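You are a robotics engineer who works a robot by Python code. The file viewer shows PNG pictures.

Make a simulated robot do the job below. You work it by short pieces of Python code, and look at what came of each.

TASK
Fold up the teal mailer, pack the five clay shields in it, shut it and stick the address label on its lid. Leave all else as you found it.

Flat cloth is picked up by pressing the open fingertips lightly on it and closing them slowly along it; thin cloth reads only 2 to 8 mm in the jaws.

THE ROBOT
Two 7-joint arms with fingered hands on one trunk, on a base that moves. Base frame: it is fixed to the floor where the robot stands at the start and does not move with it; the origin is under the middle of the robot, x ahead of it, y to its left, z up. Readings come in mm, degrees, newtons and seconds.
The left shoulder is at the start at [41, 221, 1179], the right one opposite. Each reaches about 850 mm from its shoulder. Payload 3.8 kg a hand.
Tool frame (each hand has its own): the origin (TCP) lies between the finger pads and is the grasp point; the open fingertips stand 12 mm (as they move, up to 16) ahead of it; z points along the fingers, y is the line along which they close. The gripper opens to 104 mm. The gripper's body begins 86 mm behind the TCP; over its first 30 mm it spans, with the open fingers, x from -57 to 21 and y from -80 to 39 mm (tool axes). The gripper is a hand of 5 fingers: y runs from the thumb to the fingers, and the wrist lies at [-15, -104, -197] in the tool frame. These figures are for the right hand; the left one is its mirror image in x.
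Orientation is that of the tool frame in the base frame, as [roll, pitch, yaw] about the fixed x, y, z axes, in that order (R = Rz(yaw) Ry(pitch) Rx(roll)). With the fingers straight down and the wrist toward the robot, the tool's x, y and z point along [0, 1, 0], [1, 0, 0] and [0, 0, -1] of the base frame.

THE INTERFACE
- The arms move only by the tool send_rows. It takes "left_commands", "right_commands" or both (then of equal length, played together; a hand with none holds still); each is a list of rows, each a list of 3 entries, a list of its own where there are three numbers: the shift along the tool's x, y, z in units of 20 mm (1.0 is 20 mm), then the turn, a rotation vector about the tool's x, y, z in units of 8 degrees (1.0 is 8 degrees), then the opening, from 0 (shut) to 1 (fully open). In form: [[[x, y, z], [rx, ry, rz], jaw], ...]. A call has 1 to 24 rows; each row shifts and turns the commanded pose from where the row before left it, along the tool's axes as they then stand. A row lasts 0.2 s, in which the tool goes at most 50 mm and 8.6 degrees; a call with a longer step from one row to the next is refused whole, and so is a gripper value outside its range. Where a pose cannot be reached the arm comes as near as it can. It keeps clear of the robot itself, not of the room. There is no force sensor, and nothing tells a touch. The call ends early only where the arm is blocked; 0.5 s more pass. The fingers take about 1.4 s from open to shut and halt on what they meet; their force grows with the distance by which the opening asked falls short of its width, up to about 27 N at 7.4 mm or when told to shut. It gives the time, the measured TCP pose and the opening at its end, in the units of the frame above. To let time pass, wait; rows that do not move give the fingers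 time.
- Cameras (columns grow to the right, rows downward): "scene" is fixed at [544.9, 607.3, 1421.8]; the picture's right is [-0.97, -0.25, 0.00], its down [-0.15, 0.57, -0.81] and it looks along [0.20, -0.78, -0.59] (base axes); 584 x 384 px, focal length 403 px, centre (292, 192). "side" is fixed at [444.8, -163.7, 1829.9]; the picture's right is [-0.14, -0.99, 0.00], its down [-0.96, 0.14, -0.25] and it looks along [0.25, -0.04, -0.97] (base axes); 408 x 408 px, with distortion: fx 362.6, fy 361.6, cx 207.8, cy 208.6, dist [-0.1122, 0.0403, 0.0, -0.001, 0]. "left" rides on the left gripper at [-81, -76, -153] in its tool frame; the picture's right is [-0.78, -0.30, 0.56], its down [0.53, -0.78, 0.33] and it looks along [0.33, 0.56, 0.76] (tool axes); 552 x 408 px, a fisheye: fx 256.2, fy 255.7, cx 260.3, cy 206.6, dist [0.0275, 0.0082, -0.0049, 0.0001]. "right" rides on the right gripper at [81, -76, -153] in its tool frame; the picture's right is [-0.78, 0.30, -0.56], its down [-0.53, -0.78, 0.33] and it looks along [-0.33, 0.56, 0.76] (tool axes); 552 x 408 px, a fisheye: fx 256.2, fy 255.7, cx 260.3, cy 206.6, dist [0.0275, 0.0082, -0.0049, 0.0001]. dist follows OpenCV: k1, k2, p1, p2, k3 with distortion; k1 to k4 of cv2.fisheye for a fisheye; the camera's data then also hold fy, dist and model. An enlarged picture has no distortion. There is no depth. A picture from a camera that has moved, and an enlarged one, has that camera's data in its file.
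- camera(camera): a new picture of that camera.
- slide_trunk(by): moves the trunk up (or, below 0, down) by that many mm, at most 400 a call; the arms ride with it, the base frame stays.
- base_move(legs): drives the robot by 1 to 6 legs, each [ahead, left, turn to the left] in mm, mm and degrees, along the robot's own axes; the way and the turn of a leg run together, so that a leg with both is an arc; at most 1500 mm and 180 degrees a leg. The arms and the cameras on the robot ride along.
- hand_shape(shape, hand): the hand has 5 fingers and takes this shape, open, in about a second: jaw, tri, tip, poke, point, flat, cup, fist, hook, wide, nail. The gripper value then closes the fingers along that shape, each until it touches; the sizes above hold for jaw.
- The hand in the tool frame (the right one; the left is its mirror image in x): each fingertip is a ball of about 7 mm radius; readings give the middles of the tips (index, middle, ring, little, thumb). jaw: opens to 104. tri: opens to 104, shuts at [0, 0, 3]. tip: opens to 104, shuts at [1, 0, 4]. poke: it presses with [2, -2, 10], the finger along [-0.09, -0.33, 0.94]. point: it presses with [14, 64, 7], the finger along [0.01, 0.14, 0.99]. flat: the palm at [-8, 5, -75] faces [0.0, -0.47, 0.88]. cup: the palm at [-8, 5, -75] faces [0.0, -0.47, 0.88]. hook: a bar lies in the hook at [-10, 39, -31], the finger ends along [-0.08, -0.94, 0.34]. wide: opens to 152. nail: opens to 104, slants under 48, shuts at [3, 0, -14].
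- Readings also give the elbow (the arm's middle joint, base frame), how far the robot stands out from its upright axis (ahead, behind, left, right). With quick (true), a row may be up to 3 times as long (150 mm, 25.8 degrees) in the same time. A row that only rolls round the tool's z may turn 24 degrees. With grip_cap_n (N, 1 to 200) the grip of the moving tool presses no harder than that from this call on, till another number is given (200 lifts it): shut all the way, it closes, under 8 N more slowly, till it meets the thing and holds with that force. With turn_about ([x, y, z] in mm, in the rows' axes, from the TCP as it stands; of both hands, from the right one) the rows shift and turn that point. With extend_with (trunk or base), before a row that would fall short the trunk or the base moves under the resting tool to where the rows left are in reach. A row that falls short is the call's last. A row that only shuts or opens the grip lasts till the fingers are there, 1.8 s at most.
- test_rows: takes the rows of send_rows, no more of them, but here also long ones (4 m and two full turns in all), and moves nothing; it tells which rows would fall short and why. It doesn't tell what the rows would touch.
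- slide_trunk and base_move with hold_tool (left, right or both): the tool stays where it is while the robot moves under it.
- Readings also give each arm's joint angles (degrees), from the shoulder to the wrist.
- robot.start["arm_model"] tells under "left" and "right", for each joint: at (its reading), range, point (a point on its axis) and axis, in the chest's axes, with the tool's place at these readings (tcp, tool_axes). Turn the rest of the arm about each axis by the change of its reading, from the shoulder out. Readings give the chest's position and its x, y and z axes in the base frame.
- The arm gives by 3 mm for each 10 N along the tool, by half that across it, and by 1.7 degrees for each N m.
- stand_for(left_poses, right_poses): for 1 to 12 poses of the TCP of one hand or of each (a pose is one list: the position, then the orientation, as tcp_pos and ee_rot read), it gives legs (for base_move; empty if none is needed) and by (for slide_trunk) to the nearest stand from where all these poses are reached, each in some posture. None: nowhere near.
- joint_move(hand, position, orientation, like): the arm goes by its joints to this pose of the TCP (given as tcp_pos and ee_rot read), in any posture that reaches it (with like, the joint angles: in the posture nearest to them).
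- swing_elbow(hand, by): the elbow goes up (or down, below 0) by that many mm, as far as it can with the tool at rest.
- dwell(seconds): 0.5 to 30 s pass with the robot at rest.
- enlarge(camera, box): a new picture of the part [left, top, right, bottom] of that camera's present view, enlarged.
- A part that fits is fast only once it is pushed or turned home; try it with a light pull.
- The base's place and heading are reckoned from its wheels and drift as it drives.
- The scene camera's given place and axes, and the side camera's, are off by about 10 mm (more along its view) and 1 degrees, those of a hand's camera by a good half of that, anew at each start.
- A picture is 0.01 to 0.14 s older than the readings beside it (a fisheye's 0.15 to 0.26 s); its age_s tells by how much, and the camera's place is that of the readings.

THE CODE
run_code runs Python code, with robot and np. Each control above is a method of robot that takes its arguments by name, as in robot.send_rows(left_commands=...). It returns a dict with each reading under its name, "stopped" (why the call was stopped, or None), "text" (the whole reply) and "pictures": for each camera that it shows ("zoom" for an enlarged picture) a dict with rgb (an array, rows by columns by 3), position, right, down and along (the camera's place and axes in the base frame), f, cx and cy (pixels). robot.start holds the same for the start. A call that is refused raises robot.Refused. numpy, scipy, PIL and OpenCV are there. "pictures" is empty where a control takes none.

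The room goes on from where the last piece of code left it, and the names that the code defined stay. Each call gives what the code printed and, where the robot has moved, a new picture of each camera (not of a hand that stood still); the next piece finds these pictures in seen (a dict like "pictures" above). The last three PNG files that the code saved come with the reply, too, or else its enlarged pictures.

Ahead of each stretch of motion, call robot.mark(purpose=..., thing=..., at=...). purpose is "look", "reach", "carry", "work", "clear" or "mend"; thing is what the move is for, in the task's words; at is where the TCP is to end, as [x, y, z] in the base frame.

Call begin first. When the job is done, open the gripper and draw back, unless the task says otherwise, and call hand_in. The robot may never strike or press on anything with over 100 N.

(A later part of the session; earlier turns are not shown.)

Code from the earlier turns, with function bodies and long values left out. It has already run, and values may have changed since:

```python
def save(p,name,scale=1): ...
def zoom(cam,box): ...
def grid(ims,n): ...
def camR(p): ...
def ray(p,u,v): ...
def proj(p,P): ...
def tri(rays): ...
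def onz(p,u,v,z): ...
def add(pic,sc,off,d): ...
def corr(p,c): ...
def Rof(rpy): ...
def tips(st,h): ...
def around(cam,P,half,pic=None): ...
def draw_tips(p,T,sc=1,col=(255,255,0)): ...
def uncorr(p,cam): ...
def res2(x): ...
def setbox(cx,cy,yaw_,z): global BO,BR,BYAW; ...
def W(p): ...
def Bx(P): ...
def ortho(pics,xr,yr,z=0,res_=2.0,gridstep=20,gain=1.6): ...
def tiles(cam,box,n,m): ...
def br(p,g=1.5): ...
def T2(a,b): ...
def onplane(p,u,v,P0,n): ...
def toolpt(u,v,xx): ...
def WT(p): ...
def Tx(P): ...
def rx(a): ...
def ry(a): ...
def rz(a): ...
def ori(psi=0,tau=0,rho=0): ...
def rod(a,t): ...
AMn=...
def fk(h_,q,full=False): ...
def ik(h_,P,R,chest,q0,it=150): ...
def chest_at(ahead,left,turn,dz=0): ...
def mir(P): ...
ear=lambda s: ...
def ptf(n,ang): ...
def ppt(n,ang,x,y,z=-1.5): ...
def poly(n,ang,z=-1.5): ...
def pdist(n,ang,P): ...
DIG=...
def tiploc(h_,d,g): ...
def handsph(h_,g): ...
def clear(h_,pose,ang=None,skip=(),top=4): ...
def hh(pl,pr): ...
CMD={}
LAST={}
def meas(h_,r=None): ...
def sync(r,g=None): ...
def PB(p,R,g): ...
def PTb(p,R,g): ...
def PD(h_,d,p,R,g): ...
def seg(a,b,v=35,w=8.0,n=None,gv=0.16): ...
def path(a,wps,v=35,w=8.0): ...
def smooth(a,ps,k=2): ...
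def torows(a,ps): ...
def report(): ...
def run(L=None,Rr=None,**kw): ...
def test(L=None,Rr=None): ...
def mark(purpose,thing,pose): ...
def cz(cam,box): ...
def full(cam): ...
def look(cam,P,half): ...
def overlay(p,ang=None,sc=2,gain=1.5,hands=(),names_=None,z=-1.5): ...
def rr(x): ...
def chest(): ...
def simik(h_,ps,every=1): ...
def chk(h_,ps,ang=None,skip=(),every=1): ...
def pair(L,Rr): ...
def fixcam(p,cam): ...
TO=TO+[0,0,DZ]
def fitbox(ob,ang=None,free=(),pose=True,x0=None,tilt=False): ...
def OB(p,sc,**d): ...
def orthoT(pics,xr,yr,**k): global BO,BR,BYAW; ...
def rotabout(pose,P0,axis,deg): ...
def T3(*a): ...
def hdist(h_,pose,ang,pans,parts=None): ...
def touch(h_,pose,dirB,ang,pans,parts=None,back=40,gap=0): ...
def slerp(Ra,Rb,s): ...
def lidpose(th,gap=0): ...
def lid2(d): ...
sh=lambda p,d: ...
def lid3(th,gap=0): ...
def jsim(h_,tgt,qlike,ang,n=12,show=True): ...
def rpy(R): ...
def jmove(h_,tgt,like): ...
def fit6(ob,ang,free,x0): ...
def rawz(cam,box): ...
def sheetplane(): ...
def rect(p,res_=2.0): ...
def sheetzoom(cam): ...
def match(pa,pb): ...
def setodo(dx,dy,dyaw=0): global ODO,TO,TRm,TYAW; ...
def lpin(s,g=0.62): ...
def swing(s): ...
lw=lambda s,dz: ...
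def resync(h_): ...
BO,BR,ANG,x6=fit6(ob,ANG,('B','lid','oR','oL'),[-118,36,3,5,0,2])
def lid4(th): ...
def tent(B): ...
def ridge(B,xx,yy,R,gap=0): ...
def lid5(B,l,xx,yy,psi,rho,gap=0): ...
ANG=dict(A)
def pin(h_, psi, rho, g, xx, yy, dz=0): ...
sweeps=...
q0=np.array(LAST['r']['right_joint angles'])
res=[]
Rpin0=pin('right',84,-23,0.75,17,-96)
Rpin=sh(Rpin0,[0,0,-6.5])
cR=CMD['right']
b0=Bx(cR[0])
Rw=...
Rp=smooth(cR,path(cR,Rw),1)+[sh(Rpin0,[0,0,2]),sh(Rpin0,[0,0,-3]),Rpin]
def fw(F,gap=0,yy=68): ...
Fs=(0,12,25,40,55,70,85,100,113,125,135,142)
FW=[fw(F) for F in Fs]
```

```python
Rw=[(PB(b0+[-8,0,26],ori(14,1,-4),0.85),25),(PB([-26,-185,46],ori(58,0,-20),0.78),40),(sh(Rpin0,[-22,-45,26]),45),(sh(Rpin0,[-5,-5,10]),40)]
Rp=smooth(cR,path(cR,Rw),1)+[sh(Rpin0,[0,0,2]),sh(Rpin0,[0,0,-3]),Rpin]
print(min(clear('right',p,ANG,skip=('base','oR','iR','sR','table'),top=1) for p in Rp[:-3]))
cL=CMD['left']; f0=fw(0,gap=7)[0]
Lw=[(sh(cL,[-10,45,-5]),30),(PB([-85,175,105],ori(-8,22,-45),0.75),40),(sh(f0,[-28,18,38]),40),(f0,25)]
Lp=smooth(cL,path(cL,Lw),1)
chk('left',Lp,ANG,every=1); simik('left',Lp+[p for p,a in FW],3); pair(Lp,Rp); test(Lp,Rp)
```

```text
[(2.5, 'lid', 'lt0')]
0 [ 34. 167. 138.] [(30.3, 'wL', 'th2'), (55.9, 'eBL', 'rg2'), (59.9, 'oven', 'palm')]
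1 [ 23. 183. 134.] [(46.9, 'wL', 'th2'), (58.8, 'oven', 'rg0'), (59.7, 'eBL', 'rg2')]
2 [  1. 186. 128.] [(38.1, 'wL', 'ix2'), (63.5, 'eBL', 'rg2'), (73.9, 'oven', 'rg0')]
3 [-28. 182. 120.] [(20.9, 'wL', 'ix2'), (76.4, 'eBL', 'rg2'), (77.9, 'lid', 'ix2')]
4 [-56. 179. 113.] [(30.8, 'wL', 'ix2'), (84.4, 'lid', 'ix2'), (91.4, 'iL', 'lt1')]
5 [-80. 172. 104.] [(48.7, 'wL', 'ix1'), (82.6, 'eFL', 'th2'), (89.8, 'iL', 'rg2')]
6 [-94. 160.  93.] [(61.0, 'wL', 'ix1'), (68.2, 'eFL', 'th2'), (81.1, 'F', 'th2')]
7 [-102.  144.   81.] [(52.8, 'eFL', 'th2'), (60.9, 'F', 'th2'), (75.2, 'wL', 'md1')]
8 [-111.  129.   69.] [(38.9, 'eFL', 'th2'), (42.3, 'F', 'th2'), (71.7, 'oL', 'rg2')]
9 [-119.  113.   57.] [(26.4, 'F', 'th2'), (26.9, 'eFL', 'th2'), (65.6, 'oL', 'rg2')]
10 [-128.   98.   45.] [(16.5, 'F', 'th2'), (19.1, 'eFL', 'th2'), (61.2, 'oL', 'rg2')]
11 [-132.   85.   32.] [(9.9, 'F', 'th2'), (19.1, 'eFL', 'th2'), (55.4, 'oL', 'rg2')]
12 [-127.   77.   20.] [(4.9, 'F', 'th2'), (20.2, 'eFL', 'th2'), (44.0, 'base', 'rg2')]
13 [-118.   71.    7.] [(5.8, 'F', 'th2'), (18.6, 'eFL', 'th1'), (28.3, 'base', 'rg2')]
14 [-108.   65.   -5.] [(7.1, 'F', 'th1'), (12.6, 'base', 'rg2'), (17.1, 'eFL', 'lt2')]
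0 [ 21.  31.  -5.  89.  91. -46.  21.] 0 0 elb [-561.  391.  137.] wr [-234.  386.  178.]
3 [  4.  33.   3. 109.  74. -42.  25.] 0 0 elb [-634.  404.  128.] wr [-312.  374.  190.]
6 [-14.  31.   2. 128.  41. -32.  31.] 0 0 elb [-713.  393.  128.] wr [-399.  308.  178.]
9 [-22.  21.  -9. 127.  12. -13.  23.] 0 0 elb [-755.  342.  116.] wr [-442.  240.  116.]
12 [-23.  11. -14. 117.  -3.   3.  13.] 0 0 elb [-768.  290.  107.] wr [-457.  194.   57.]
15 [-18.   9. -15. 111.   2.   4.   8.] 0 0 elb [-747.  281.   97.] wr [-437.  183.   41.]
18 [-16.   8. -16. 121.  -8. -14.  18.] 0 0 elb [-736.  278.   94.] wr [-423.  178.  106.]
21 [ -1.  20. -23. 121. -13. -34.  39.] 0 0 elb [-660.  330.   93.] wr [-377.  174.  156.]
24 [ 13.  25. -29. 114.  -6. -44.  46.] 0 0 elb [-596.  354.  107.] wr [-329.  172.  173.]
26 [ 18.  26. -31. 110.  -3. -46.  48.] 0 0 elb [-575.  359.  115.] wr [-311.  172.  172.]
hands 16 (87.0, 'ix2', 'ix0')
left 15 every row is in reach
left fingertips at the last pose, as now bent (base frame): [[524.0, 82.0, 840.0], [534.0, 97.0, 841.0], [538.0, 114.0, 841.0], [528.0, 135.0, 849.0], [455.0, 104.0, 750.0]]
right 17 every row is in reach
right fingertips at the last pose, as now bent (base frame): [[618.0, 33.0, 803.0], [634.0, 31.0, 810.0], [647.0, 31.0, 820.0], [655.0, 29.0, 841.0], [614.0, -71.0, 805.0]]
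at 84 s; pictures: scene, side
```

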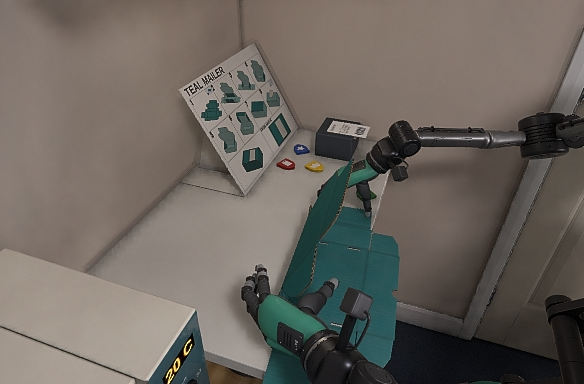

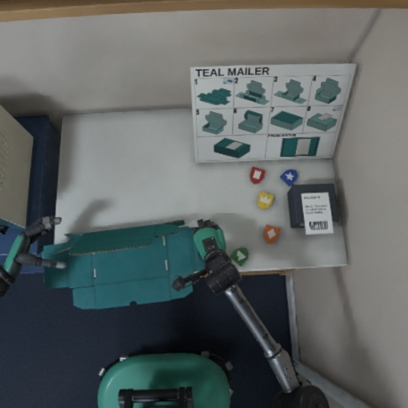

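```python
def fw(F,gap=0,yy=62):
    tau=np.interp(F,[0,50,143],[58,50,28]); R=ori(np.interp(F,[0,60,143],[-46,-40,-22]),tau,np.interp(F,[0,143],[-10,-14])); g=np.interp(F,[0,143],[0.5,0.42])
    a=dict(ANG,F=F); n=ptf('F',a)[0][:,2]; rr=np.interp(F,[0,40,90,143],[60,54,52,52])
    return touch('left',PD('left','th',ppt('F',a,-67-rr,yy+np.interp(F,[0,143],[0,8]),-12),R,g),n,a,['F'],('th',),back=30,gap=gap),a
FW=[fw(F) for F in Fs]
for (p,a),F in zip(FW,Fs): print(F,np.round(Bx(p[0]+p[1]@tiploc('left','th',p[2]))),clear('left',p,a,top=3),hh(p,Rpin0))
f0=fw(0,gap=7)[0]
Lw=[(sh(cL,[-10,45,-5]),30),(PB([-85,175,105],ori(-22,25,-48),0.75),40),(sh(f0,[-30,30,40]),40),(f0,25)]
Lp=smooth(cL,path(cL,Lw),1)
chk('left',Lp,ANG,every=2); simik('left',Lp+[p for p,a in FW],3); pair(Lp,Rp); test(Lp+[p for p,a in FW])
```

```text
0 [-127.   62.  -27.] [(0.1, 'F', 'th1'), (11.3, 'eFL', 'th1'), (21.0, 'base', 'rg2')] (83.4, 'rg2', 'ix0')
12 [-128.   63.   -9.] [(0.1, 'F', 'th1'), (12.9, 'eFL', 'th1'), (35.6, 'base', 'rg2')] (80.9, 'md2', 'ix0')
25 [-125.   63.    6.] [(0.0, 'F', 'th1'), (14.4, 'eFL', 'th1'), (48.3, 'base', 'rg2')] (75.9, 'md2', 'ix0')
40 [-118.   64.   22.] [(0.0, 'F', 'th1'), (15.3, 'eFL', 'th1'), (47.4, 'base', 'th2')] (68.6, 'md2', 'ix0')
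55 [-106.   65.   36.] [(0.0, 'F', 'th2'), (16.0, 'eFL', 'th1'), (45.9, 'base', 'th2')] (59.0, 'ix2', 'ix0')
70 [-93.  66.  45.] [(0.0, 'F', 'th2'), (17.6, 'eFL', 'th1'), (45.0, 'base', 'th2')] (50.4, 'ix2', 'ix0')
85 [-80.  67.  50.] [(0.0, 'F', 'th2'), (19.7, 'eFL', 'th1'), (44.4, 'base', 'th2')] (44.8, 'ix2', 'ix0')
100 [-66.  68.  51.] [(0.0, 'F', 'th2'), (21.8, 'eFL', 'th1'), (38.8, 'wL', 'rg0')] (41.0, 'ix2', 'ix0')
113 [-55.  68.  50.] [(0.0, 'F', 'th2'), (23.7, 'eFL', 'th1'), (28.0, 'wL', 'rg0')] (39.0, 'ix2', 'ix0')
125 [-44.  69.  46.] [(0.0, 'F', 'th2'), (19.6, 'wL', 'rg0'), (19.9, 'lid', 'rg0')] (35.7, 'ix2', 'md0')
135 [-36.  70.  41.] [(-0.0, 'F', 'th2'), (14.0, 'wL', 'rg0'), (14.5, 'lid', 'rg0')] (32.3, 'ix2', 'md0')
142 [-31.  70.  37.] [(-0.0, 'F', 'th2'), (10.9, 'wL', 'rg0'), (11.3, 'lid', 'md0')] (30.7, 'ix2', 'md0')
0 [ 34. 167. 138.] [(30.3, 'wL', 'th2'), (55.9, 'eBL', 'rg2'), (59.9, 'oven', 'palm')]
2 [  1. 186. 128.] [(36.2, 'wL', 'md2'), (62.0, 'eBL', 'rg2'), (73.6, 'oven', 'rg0')]
4 [-56. 179. 113.] [(26.9, 'wL', 'ix2'), (78.8, 'lid', 'ix2'), (89.8, 'iL', 'lt1')]
6 [-95. 160.  93.] [(60.3, 'wL', 'ix1'), (67.7, 'eFL', 'th2'), (84.7, 'iL', 'lt2')]
8 [-114.  130.   69.] [(37.7, 'eFL', 'th2'), (44.6, 'F', 'th2'), (72.2, 'oL', 'rg2')]
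10 [-133.  100.   44.] [(16.4, 'F', 'th2'), (18.3, 'eFL', 'th2'), (61.9, 'oL', 'rg2')]
12 [-132.   74.   19.] [(7.3, 'F', 'th2'), (15.4, 'eFL', 'th2'), (44.5, 'base', 'rg2')]
14 [-112.   54.   -8.] [(7.1, 'F', 'th1'), (11.3, 'base', 'rg2'), (13.1, 'eFL', 'th1')]
0 [ 21.  31.  -5.  89.  91. -46.  21.] 0 0 elb [-561.  391.  137.] wr [-234.  386.  178.]
3 [  7.  29.   5. 104.  83. -49.  13.] 0 0 elb [-621.  389.  121.] wr [-297.  390.  181.]
6 [-10.  28.   7. 119.  78. -40.  -5.] 0 0 elb [-696.  382.  118.] wr [-371.  351.  162.]
9 [-17.  15.   3. 116.  95. -34. -56.] 0 0 elb [-736.  321.  102.] wr [-408.  304.   93.]
12 [-16.   4.   1. 107. 108. -42. -94.] 0 0 elb [-738.  264.   93.] wr [-414.  266.   32.]
15 [-12.   3.  -1. 101. 108. -41. -97.] 0 0 elb [-714.  256.   86.] wr [-392.  248.   16.]
18 [-10.  17. -10. 113.  91. -23. -67.] 0 0 elb [-705.  324.   96.] wr [-386.  241.   86.]
21 [ -1.  19. -13. 116.  44. -28. -13.] 0 0 elb [-658.  333.   94.] wr [-350.  228.  145.]
24 [ 10.  20. -18. 111.  24. -37.  12.] 0 0 elb [-608.  336.   98.] wr [-312.  211.  168.]
26 [ 15.  23. -22. 108.  19. -40.  21.] 0 0 elb [-586.  345.  106.] wr [-296.  204.  170.]
hands 16 (84.4, 'rg2', 'ix0')
left 27 every row is in reach
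left fingertips at the last pose, as now bent (base frame): [[638.0, 75.0, 880.0], [649.0, 89.0, 879.0], [654.0, 106.0, 878.0], [650.0, 127.0, 889.0], [541.0, 108.0, 828.0]]
at 84 s; pictures: scene, side
```

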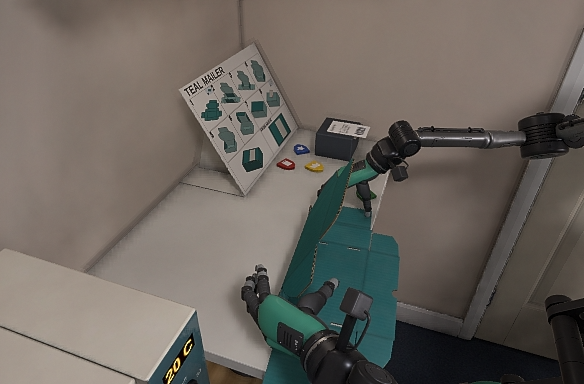

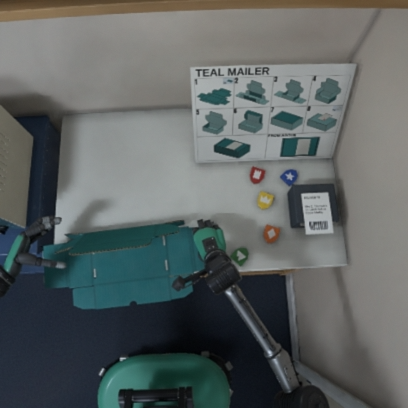

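```python
mark('reach','front wall of the teal mailer',f0)
r=run(Lp,Rp)
print(Bx(tips(r,'right'))); print(Bx(tips(r,'left')))
p1=look('side',W([-30,0,30]),75); p2=look('scene',W([-30,0,50]),140)
save(overlay(p1,ANG,2,hands=('left','right')),'a.png'); save(overlay(p2,ANG,2,hands=('left','right')),'b.png')
```

```text
left tcpB [-112.4   51.3   -7.3] err [ 0.  -3.1  0.4] rot [0.1 0.1 0.2] gap 51.3 q [ -10.   12.   -9.   98.  124.  -33. -106.] elbT [-705.  298.   92.]
right tcpB [ 20.  -49.2  10.1] err [-0.3  0.5  5.9] rot [ 0.1 -0.4  0.3] gap 74.0 q [ 55.  24. -56.  74.  73. -52. -67.] elbT [-436. -295.  205.]
[[ 20.3  -3.    6.1]
 [ 35.1  -7.9  11.6]
 [ 48.4  -5.   22. ]
 [ 56.5  -5.   42.2]
 [ 20.6 -91.4   7.2]]
[[ -99.3   35.1   19.3]
 [ -86.9   47.2   16.1]
 [ -77.3   60.1   16.5]
 [ -72.    79.4   20.6]
 [-126.1   58.4  -36.2]]
at 88 s; pictures: scene, right, left, side, a.png, b.png
```

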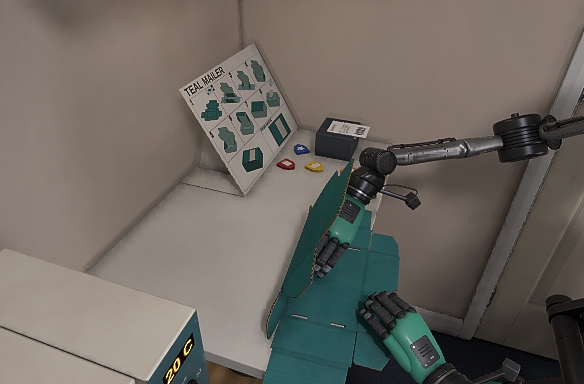

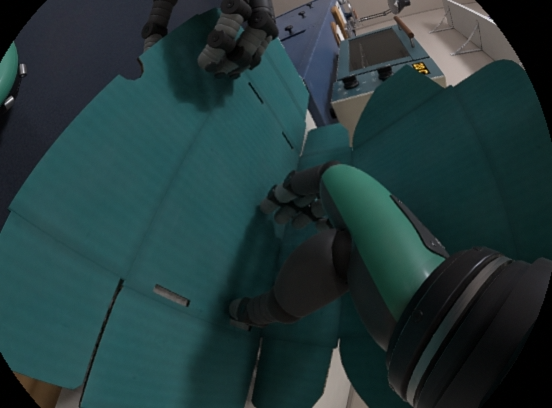

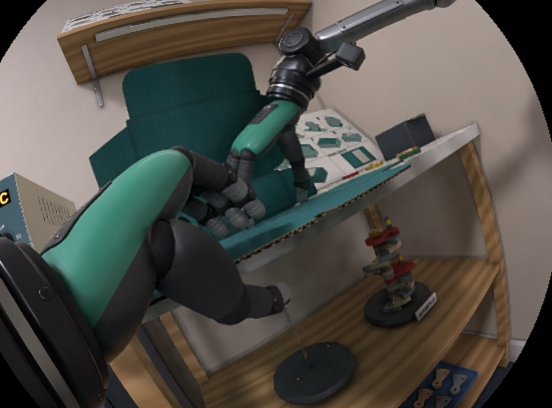

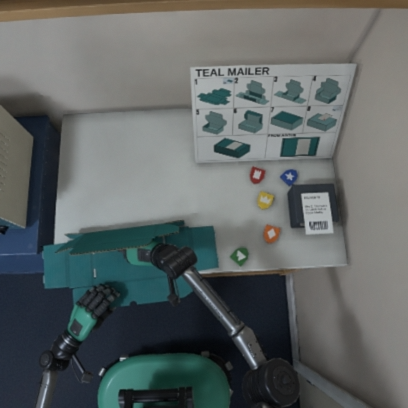

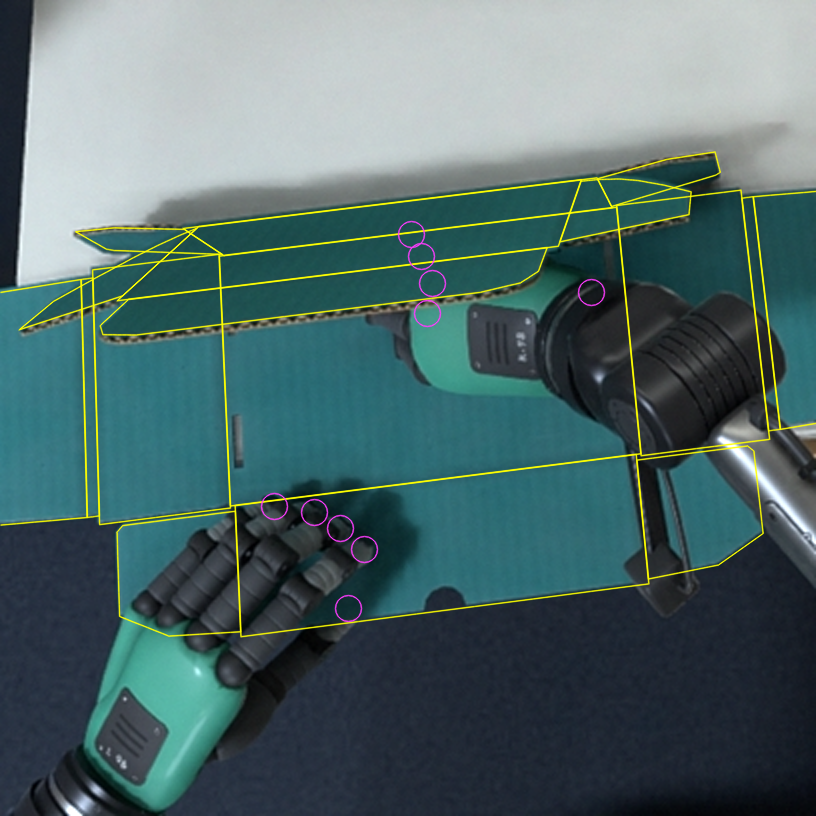

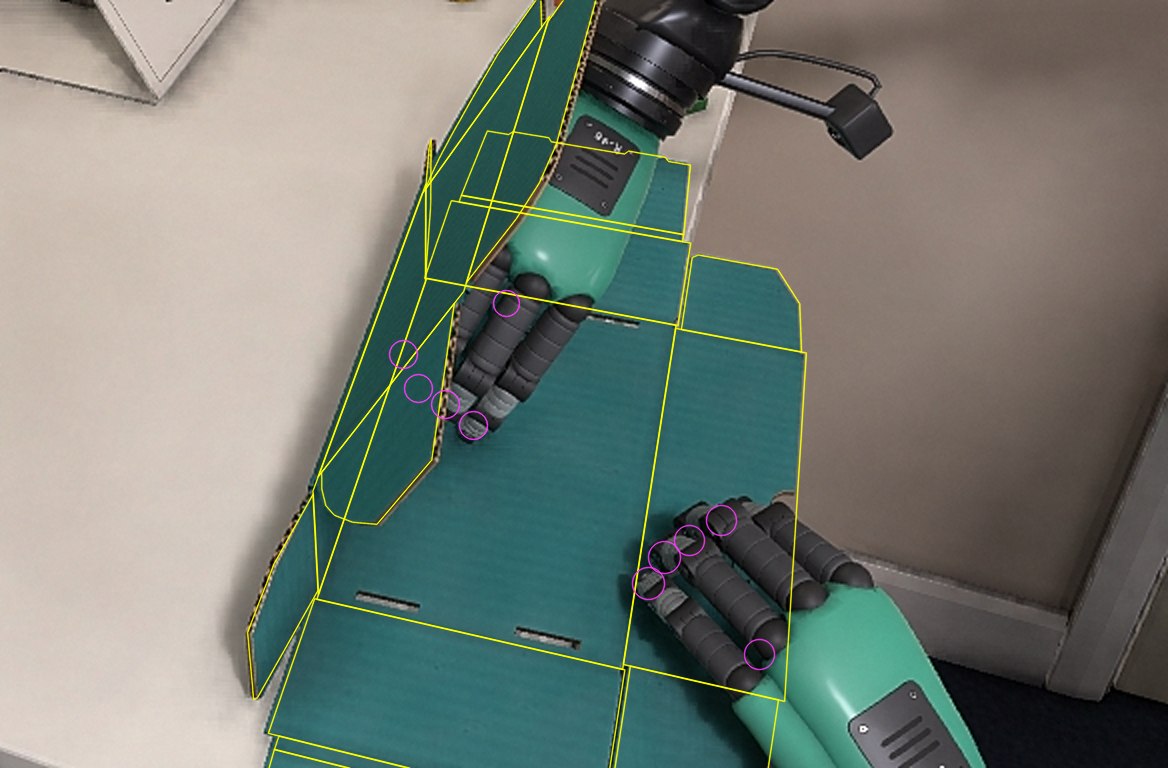

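```python
L=path(CMD['left'],[(p,24) for p,a in FW[:-1]]+[(fw(141)[0],24)])
print(len(L))
mark('work','front wall of the teal mailer',L[-1])
r=run(L)
print(Bx(tips(r,'left')))
a=dict(ANG,F=141)
p1=look('side',W([-30,0,30]),75); p2=look('scene',W([-30,0,50]),140)
save(overlay(p1,a,2,hands=('left','right')),'a.png'); save(overlay(p2,a,2,hands=('left','right')),'b.png')
```

```text
12
left tcpB [-7.5 64.6 54.3] err [0.1 0.5 0.5] rot [-0.3 -0.2  0.3] gap 53.1 q [  94.   47. -124.  108.  164.   37.  -52.] elbT [-434.  443.  349.]
right tcpB [ 22.5 -49.6   9.5] err [2.2 0.1 5.3] rot [ 0.  -0.8 -0. ] gap 78.1 q [ 55.  24. -56.  74.  72. -52. -67.] elbT [-434. -299.  205.]
[[ 16.2  52.1  65.4]
 [ 23.7  66.8  61.3]
 [ 26.7  82.6  61.4]
 [ 30.3 101.1  68.2]
 [-40.2  71.5  33.6]]
at 91 s; pictures: scene, right, left, side, a.png, b.png
```

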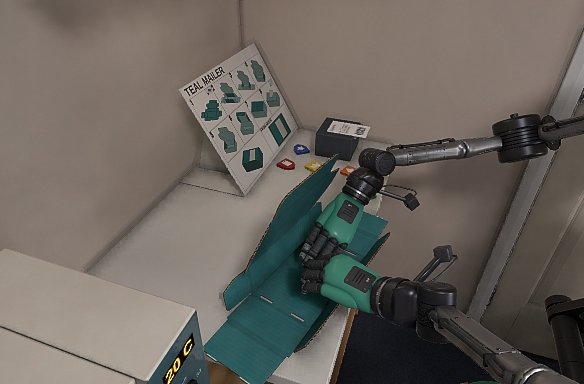

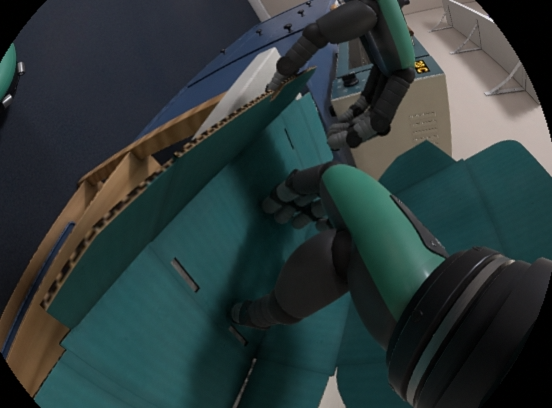

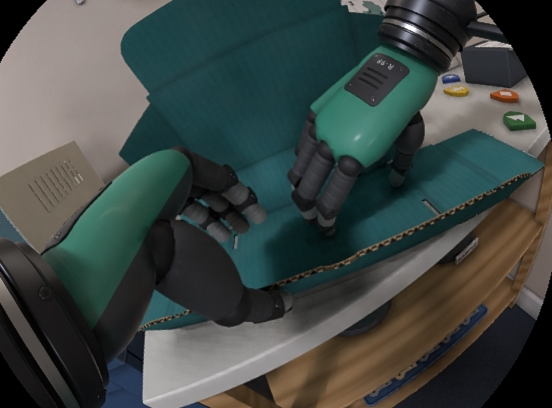

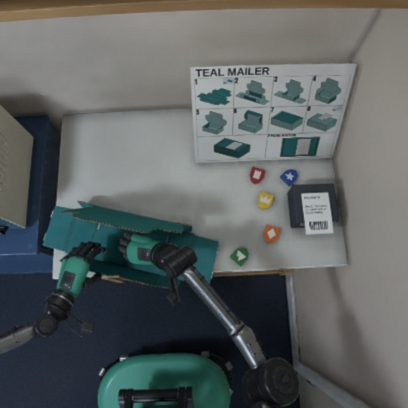

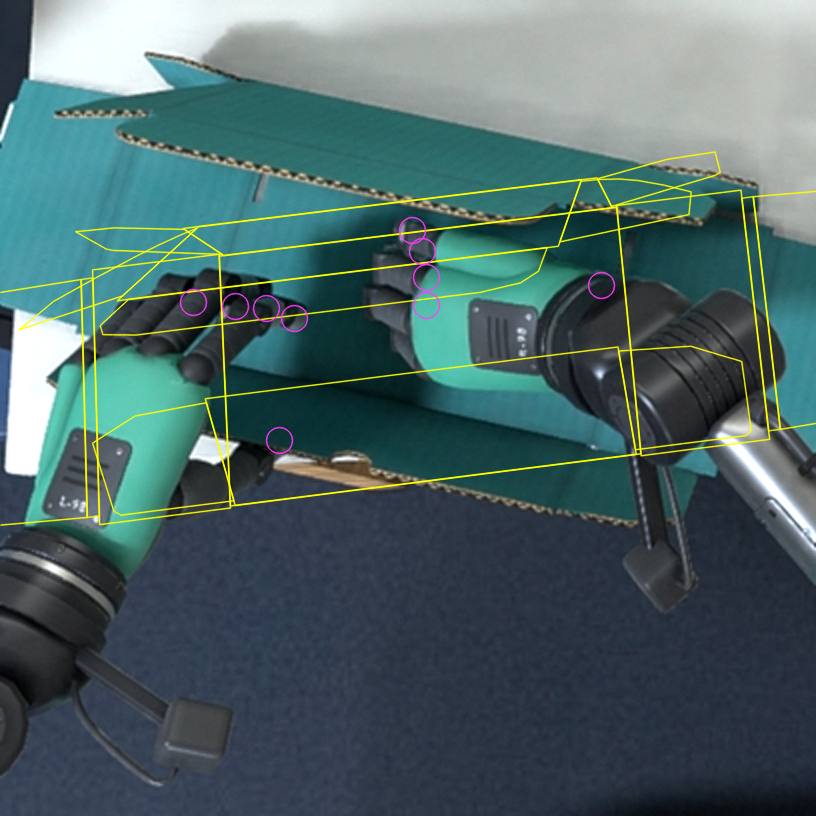

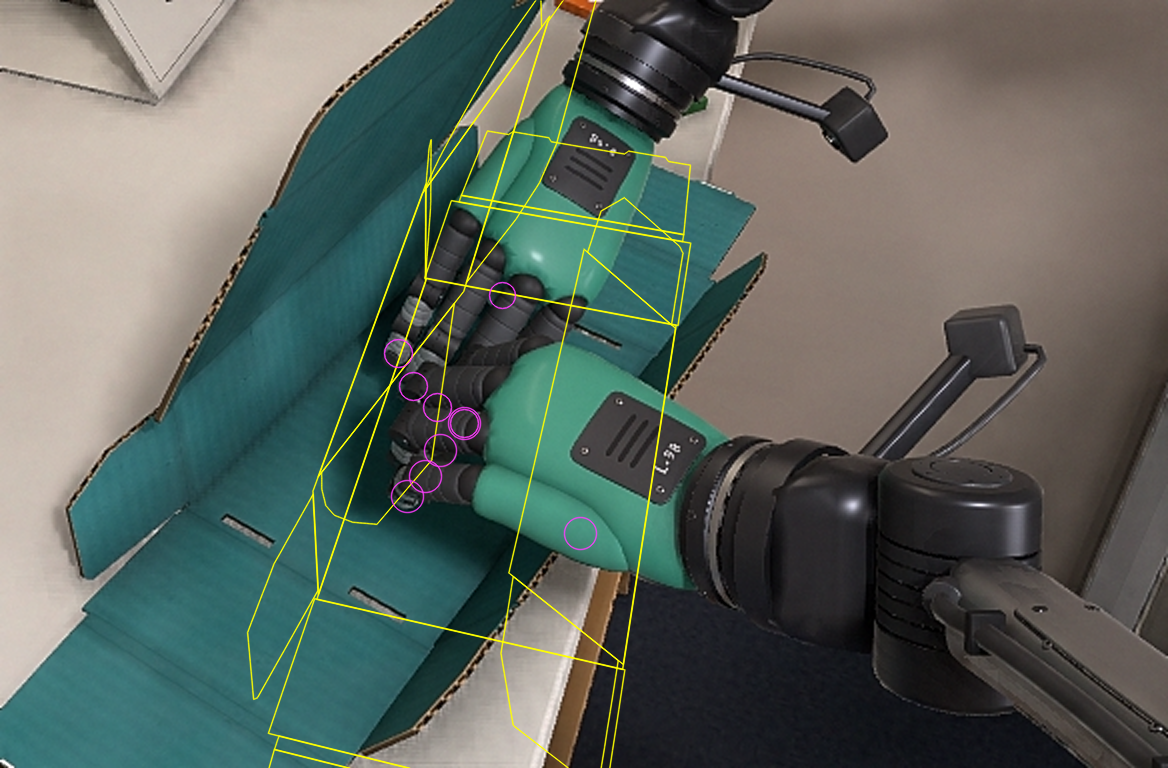

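```python
p1=look('side',W([0,20,30]),100); p2=look('scene',W([0,30,50]),170); p3=full('right'); p4=full('left')
save(overlay(p1,None,2.5,gain=1.7),'a.png'); save(overlay(p2,None,2,gain=1.7),'b.png'); save(overlay(p4,None,2,gain=1.8),'c.png')
```

```text
at 92 s; pictures: a.png, b.png, c.png
```

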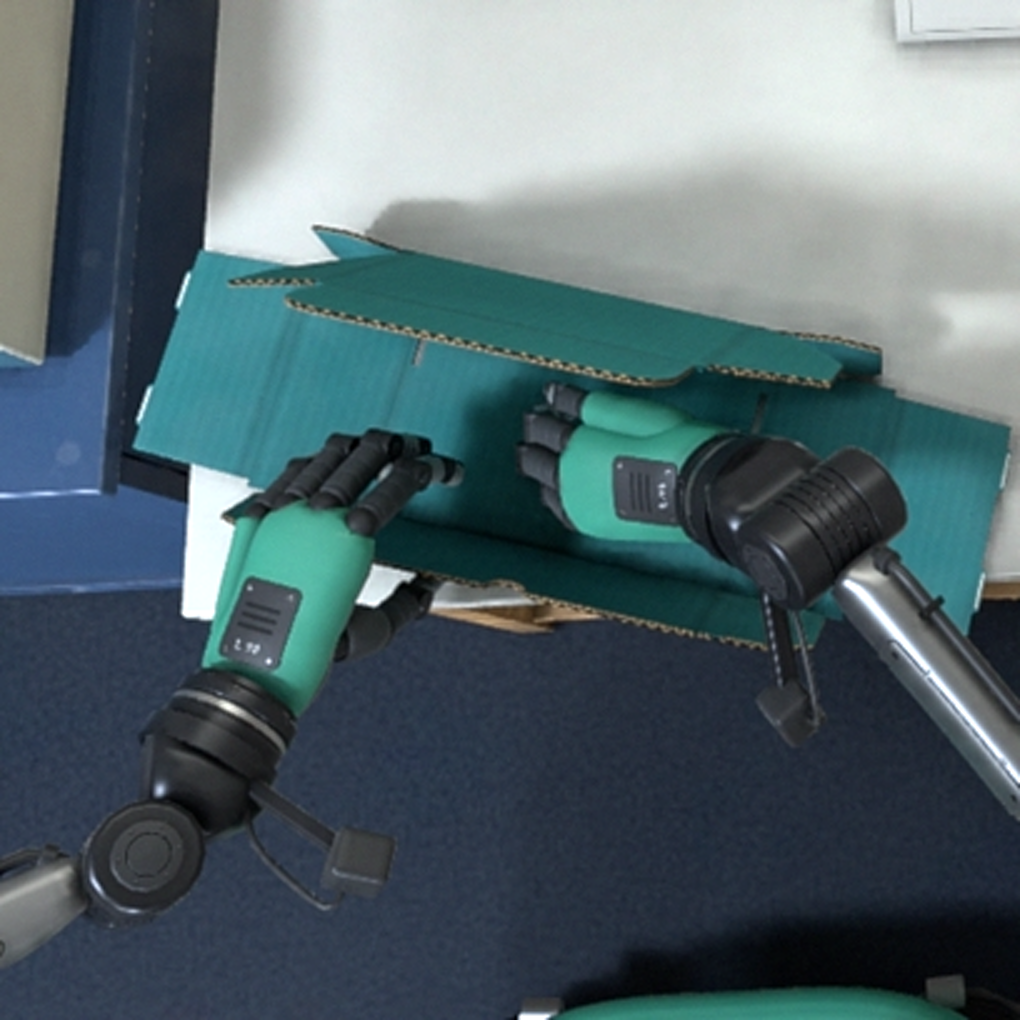

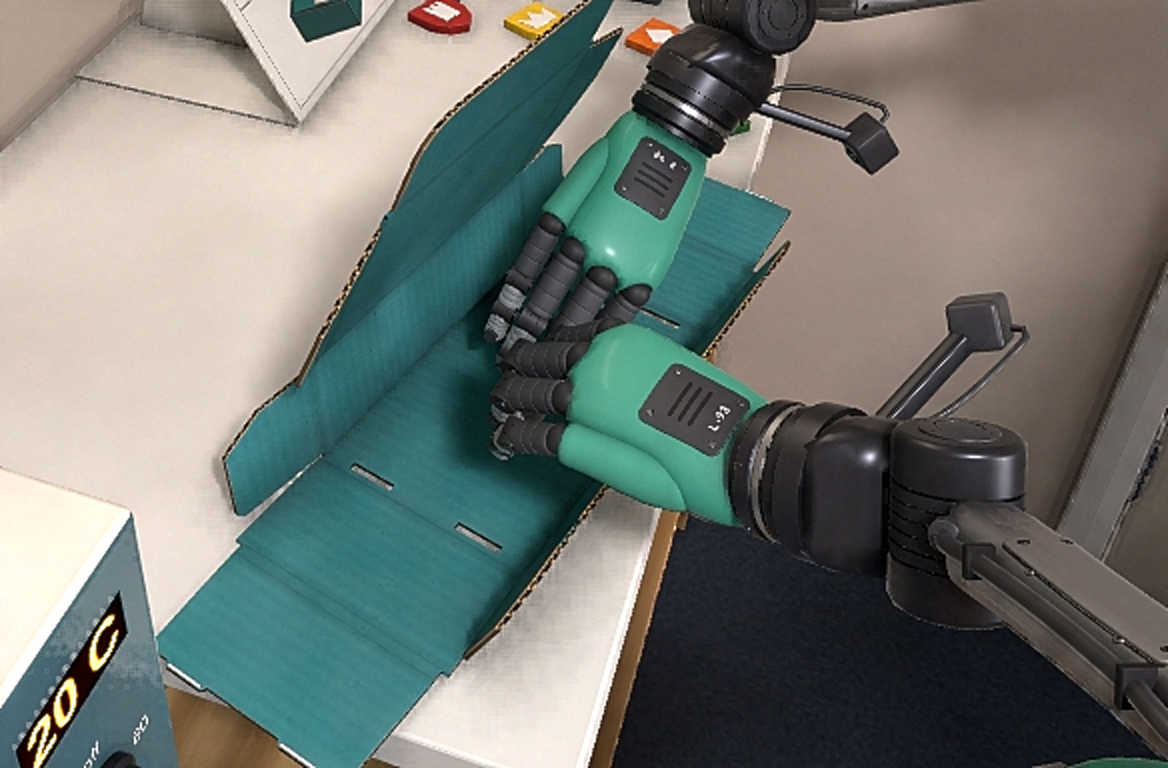

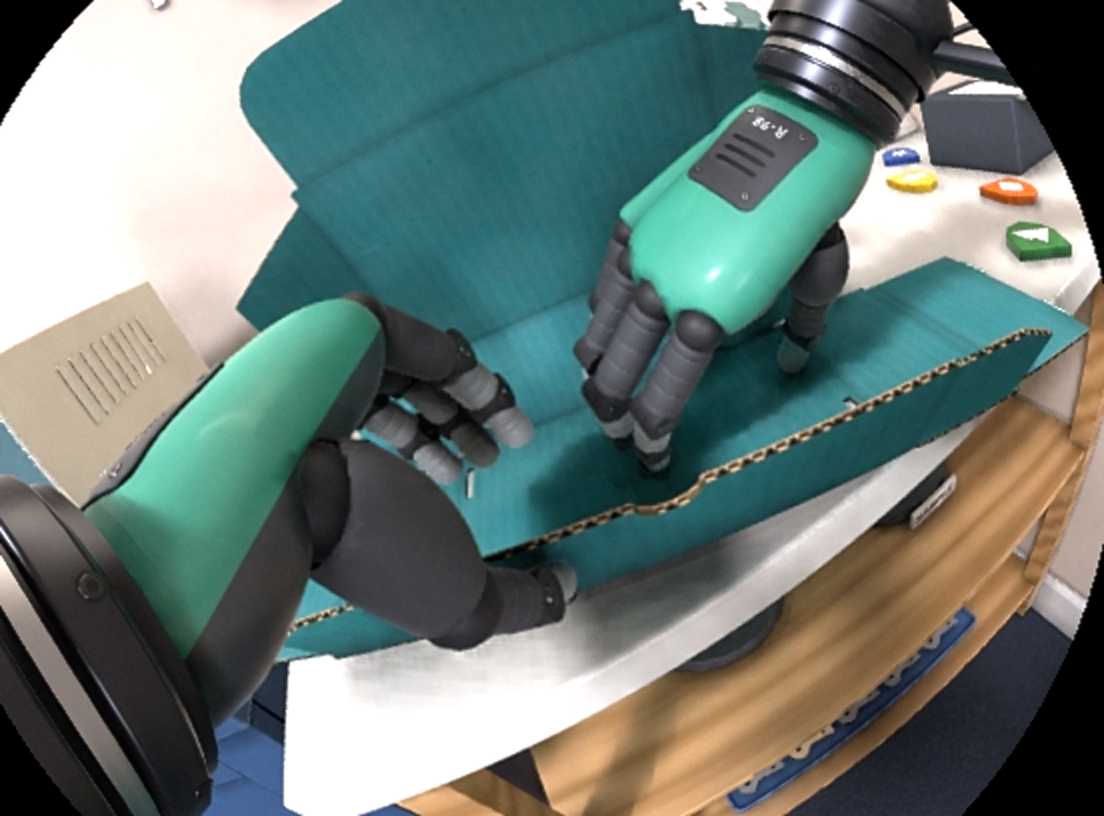

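```python
BO_old,BR_old=BO.copy(),BR.copy()
ob=OB(p1,2.5,iLB=(200,250),iLF=(133,447),iRB=(1010,424),iRF=(967,637),eLB=(314,228),wL=(229,284),wR=(831,384),eRB=(881,349),eLF=(223,516),eRF=(812,647))+OB(p2,2,iLB=(158,638),iRF=(790,210),sLB=(372,477),sLF=(478,537),eLB=(224,461),eRF=(788,242),wR=(622,29),eRB=(560,145),eLF=(470,653))
x,A=fitbox(ob,dict(ANG,F=70),free=('B','lid','wL','wR','eBL','eBR','F'))
setbox(x[0],x[1],x[2],TO[2]); ANG=dict(A)
print(Bx(tips(LAST['r'],'left'))); print(Bx(tips(LAST['r'],'right'))); print(LAST['r']['left_fingertips'])
print(clear('left',(*meas('left'),CMD['left'][2]),ANG))
save(overlay(p1,A,2,hands=('left','right')),'a.png'); save(overlay(p2,A,2,hands=('left','right')),'b.png')
```

```text
centre T [-80.2  43.   -0. ] yawT -15.26 pitch -0.0 {'B': 83.5, 'lid': 27.0, 'wL': 18.1, 'wR': 1.1, 'eBL': -7.4, 'eBR': -8.5, 'F': 62.9} res [  0.6  -1.2   0.2  -0.8   0.6   1.9  -0.8  -0.9  -1.5  -0.7  -0.3   0.   -1.3  -0.4   0.    0.6  -1.7  -2.   -0.4   0.6  -5.2   3.8   0.    2.1  -0.6  -0.2
  -0.7   0.5  -0.   -0.2   0.5   0.3  -0.1   0.3  -0.6  -0.3  10.8 -10.5]
[[ -41.3   43.    65.4]
 [ -39.2   59.4   61.3]
 [ -41.8   75.2   61.4]
 [ -44.7   93.9   68.2]
 [-101.    42.1   33.6]]
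[[-14.8  -6.1   6.6]
 [ -0.9  -3.3  11.7]
 [ 11.    0.4  21.5]
 [ 18.5   3.2  41.8]
 [ 16.3 -95.    7. ]]
[[-5.3, 28.3, 4.0], [11.7, 29.5, 4.7], [26.9, 28.6, -0.3], [43.2, 30.7, -11.8], [-0.8, -39.2, 3.1]]
[(-4.5, 'F', 'th2'), (34.2, 'table', 'th2'), (37.5, 'eFL', 'lt1'), (38.8, 'base', 'th2')]
at 92 s; pictures: a.png, b.png
```

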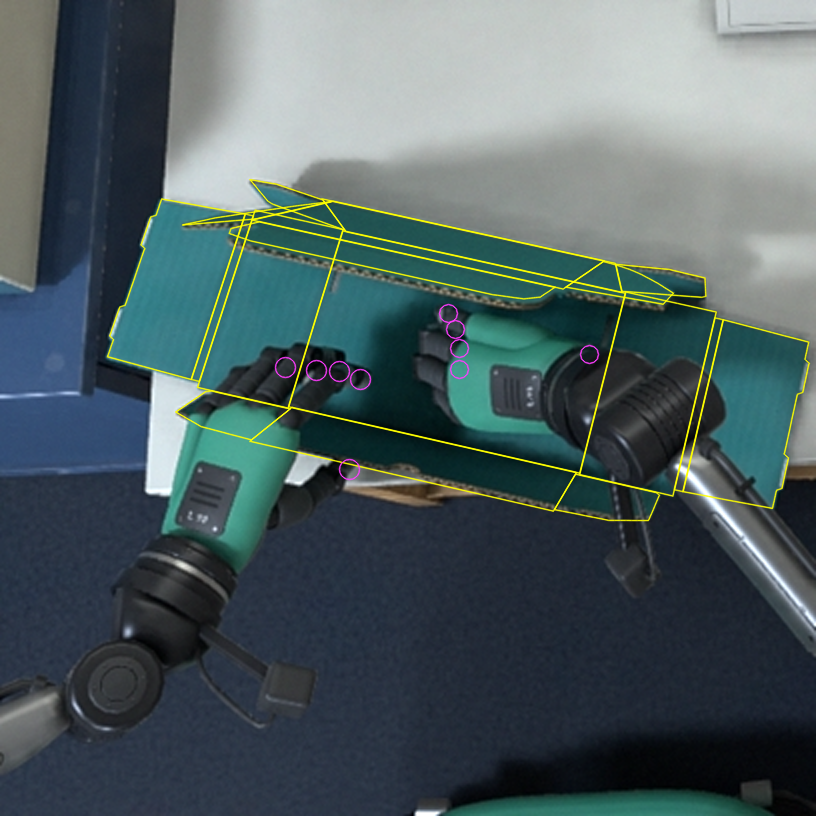

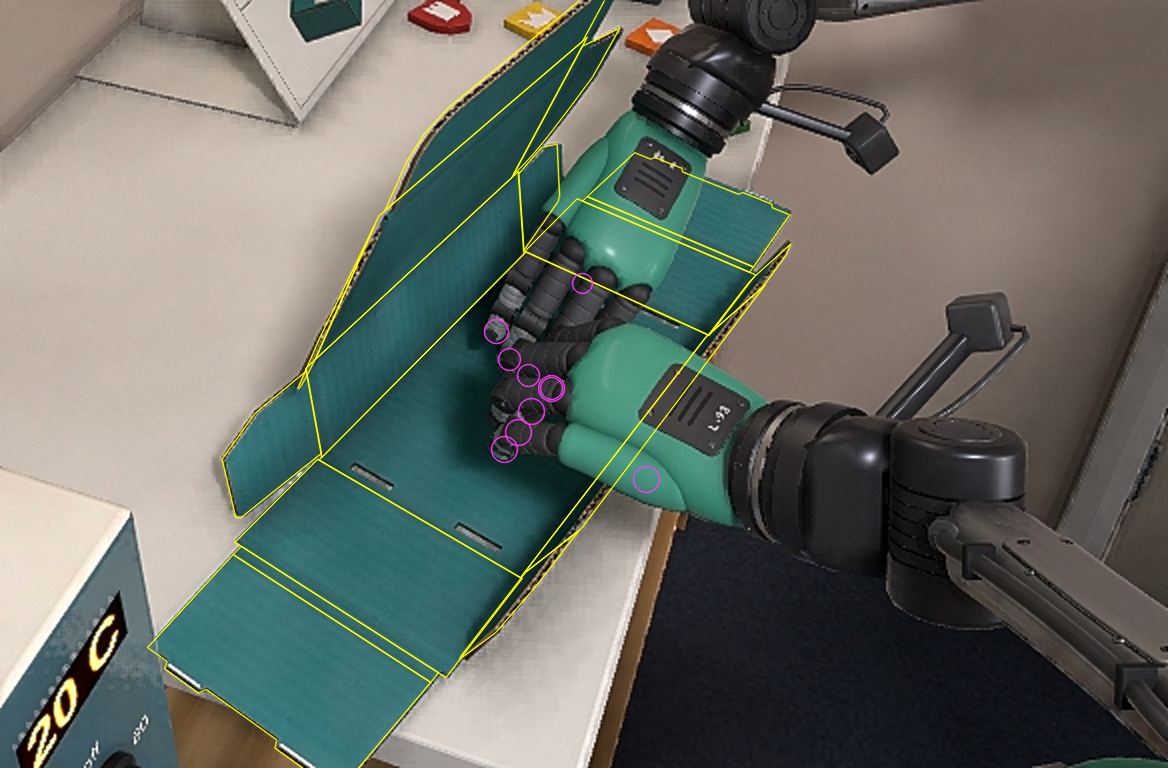

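```python
def pinT(h_,psi,rho,g,xx,yy,pre,ex=3):
    P=pin(h_,psi,rho,g,xx,yy); th=P[0]+P[1]@tiploc(h_,'th',g); ax=np.cross([0,0,1.],P[1][:,1]); ax/=np.linalg.norm(ax)
    Q=rotabout(P,th,ax,np.degrees(ex/(15+103*g))); return P,sh(Q,[0,0,-(pre-ex/2)])
for psi,rho,g,xx in ((84,-21,0.85,18),(82,-21,0.85,18),(84,-18,0.85,16),(86,-21,0.85,22)):
    P,Q=pinT('right',psi,rho,g,xx,-96,11)
    f=min(hdist('right',P,dict(ANG,F=f),['F','eFR']) for f in (110,125,135,141))
    print(psi,rho,g,xx,round(f,1),round(hdist('right',P,ANG,['B','eBR']),1),round(hdist('right',P,ANG,['lid','wR']),1),[np.round(Bx(Q[0]+Q[1]@tiploc('right',d,g))) for d in ('ix','md','th')])
Rpin0,Rpin=pinT('right',84,-21,0.85,18,-96,11)
cL=CMD['left']
def fw2(F,gap=0,yy=72,g=0.42):
    a=dict(ANG,F=F); n=ptf('F',a)[0][:,2]
    return touch('left',PD('left','th',ppt('F',a,-67-55,yy,-12),BR.T@cL[1],g),n,a,['F'],('th',),back=30,gap=gap),a
for F in (36,50,63,80,95,110,125,135,141):
    p,a=fw2(F); print(F,np.round(Bx(p[0])),np.round(Bx(p[0]+p[1]@tiploc('left','th',p[2]))),clear('left',p,a,top=3),hh(p,Rpin0))
print(Bx(cL[0]))
```

```text
84 -21 0.85 18 6.3 2.9 4.5 [array([22.,  6., -5.]), array([39.,  5., -1.]), array([ 18., -96.,  -2.])]
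82 -21 0.85 18 6.6 -0.2 1.8 [array([26.,  6., -5.]), array([42.,  4., -1.]), array([ 18., -96.,  -2.])]
84 -18 0.85 16 7.1 2.0 3.7 [array([20.,  6., -5.]), array([37.,  5., -2.]), array([ 16., -96.,  -2.])]
86 -21 0.85 22 8.5 2.1 3.5 [array([23.,  7., -5.]), array([39.,  6., -1.]), array([ 22., -96.,  -2.])]
36 [-96.  75.  33.] [-121.   72.   17.] [(0.0, 'F', 'th2'), (13.7, 'table', 'th2'), (18.6, 'eFL', 'th1')] (76.5, 'ix2', 'ix0')
50 [-87.  75.  49.] [-112.   72.   33.] [(0.1, 'F', 'th2'), (19.4, 'eFL', 'th1'), (28.8, 'table', 'th2')] (70.5, 'ix2', 'ix0')
63 [-75.  75.  59.] [-100.   72.   43.] [(0.0, 'F', 'th2'), (20.1, 'eFL', 'th1'), (39.4, 'table', 'th2')] (64.3, 'ix2', 'ix0')
80 [-60.  75.  67.] [-85.  72.  51.] [(0.0, 'F', 'th2'), (21.9, 'eFL', 'th2'), (47.2, 'base', 'th2')] (58.5, 'ix2', 'ix0')
95 [-46.  75.  70.] [-71.  72.  54.] [(-0.0, 'F', 'th2'), (23.5, 'eFL', 'th2'), (47.2, 'base', 'th2')] (54.8, 'ix2', 'ix0')
110 [-31.  75.  69.] [-56.  72.  53.] [(-0.0, 'F', 'th2'), (24.9, 'eFL', 'th2'), (40.7, 'wL', 'rg0')] (51.5, 'ix2', 'ix0')
125 [-18.  75.  64.] [-42.  72.  48.] [(0.0, 'F', 'th2'), (25.7, 'eFL', 'th2'), (30.0, 'wL', 'rg0')] (46.9, 'ix2', 'md0')
135 [-9. 75. 59.] [-34.  72.  43.] [(0.0, 'F', 'th2'), (24.3, 'wL', 'rg0'), (25.8, 'eFL', 'th2')] (43.6, 'ix2', 'md0')
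141 [-5. 75. 56.] [-30.  72.  40.] [(0.0, 'F', 'th2'), (21.5, 'wL', 'rg0'), (24.6, 'lid', 'md0')] (42.1, 'ix2', 'md0')
[-67.8  46.3  53.8]
at 92 s; pictures: none, as the robot has not moved
```

```python
Rpin0,Rpin=pinT('right',85,-21,0.85,19,-96,11)
cR=CMD['right']
Le=seg(cL,PB([-93,66,47],BR.T@cL[1],cL[2]),n=2)
up=sh(cR,[0,0,10]); 
Rp=[cR,sh(cR,[0,0,3]),up]+seg(up,sh(Rpin0,[0,0,4]),n=3)+[sh(Rpin,[0,0,6]),Rpin]
mark('mend','front wall of the teal mailer',Le[-1])
r=run(Le,Rp)
print(Bx(tips(r,'left'))); print(Bx(tips(r,'right')))
a=dict(ANG,F=38)
p1=look('side',W([-30,0,30]),85); p2=look('scene',W([-30,0,50]),150)
save(overlay(p1,a,2,hands=('left','right')),'a.png'); save(overlay(p2,a,2,hands=('left','right')),'b.png')
```

```text
left tcpB [-92.1  64.2  47.3] err [ 0.9 -1.8  0.3] rot [ 0.  -0.3  0. ] gap 44.0 q [  93.   53. -124.  111.  159.   36.  -51.] elbT [-458.  462.  347.]
right tcpB [ 21.7 -42.9   9.9] err [-0.5  1.6 10.4] rot [ 1.3 -0.6 -0. ] gap 87.9 q [ 56.  21. -57.  72.  55. -49. -40.] elbT [-429. -277.  204.]
[[ -65.5   60.2   58.4]
 [ -63.3   76.6   54.3]
 [ -65.8   92.5   54.5]
 [ -68.6  111.1   61.3]
 [-117.3   61.4   31.2]]
[[ 20.7   8.3   5.5]
 [ 37.7   7.   11.3]
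 [ 50.6   6.6  21. ]
 [ 60.5   6.   42. ]
 [ 18.5 -95.7   6.2]]
at 95 s; pictures: scene, right, left, side, a.png, b.png
```

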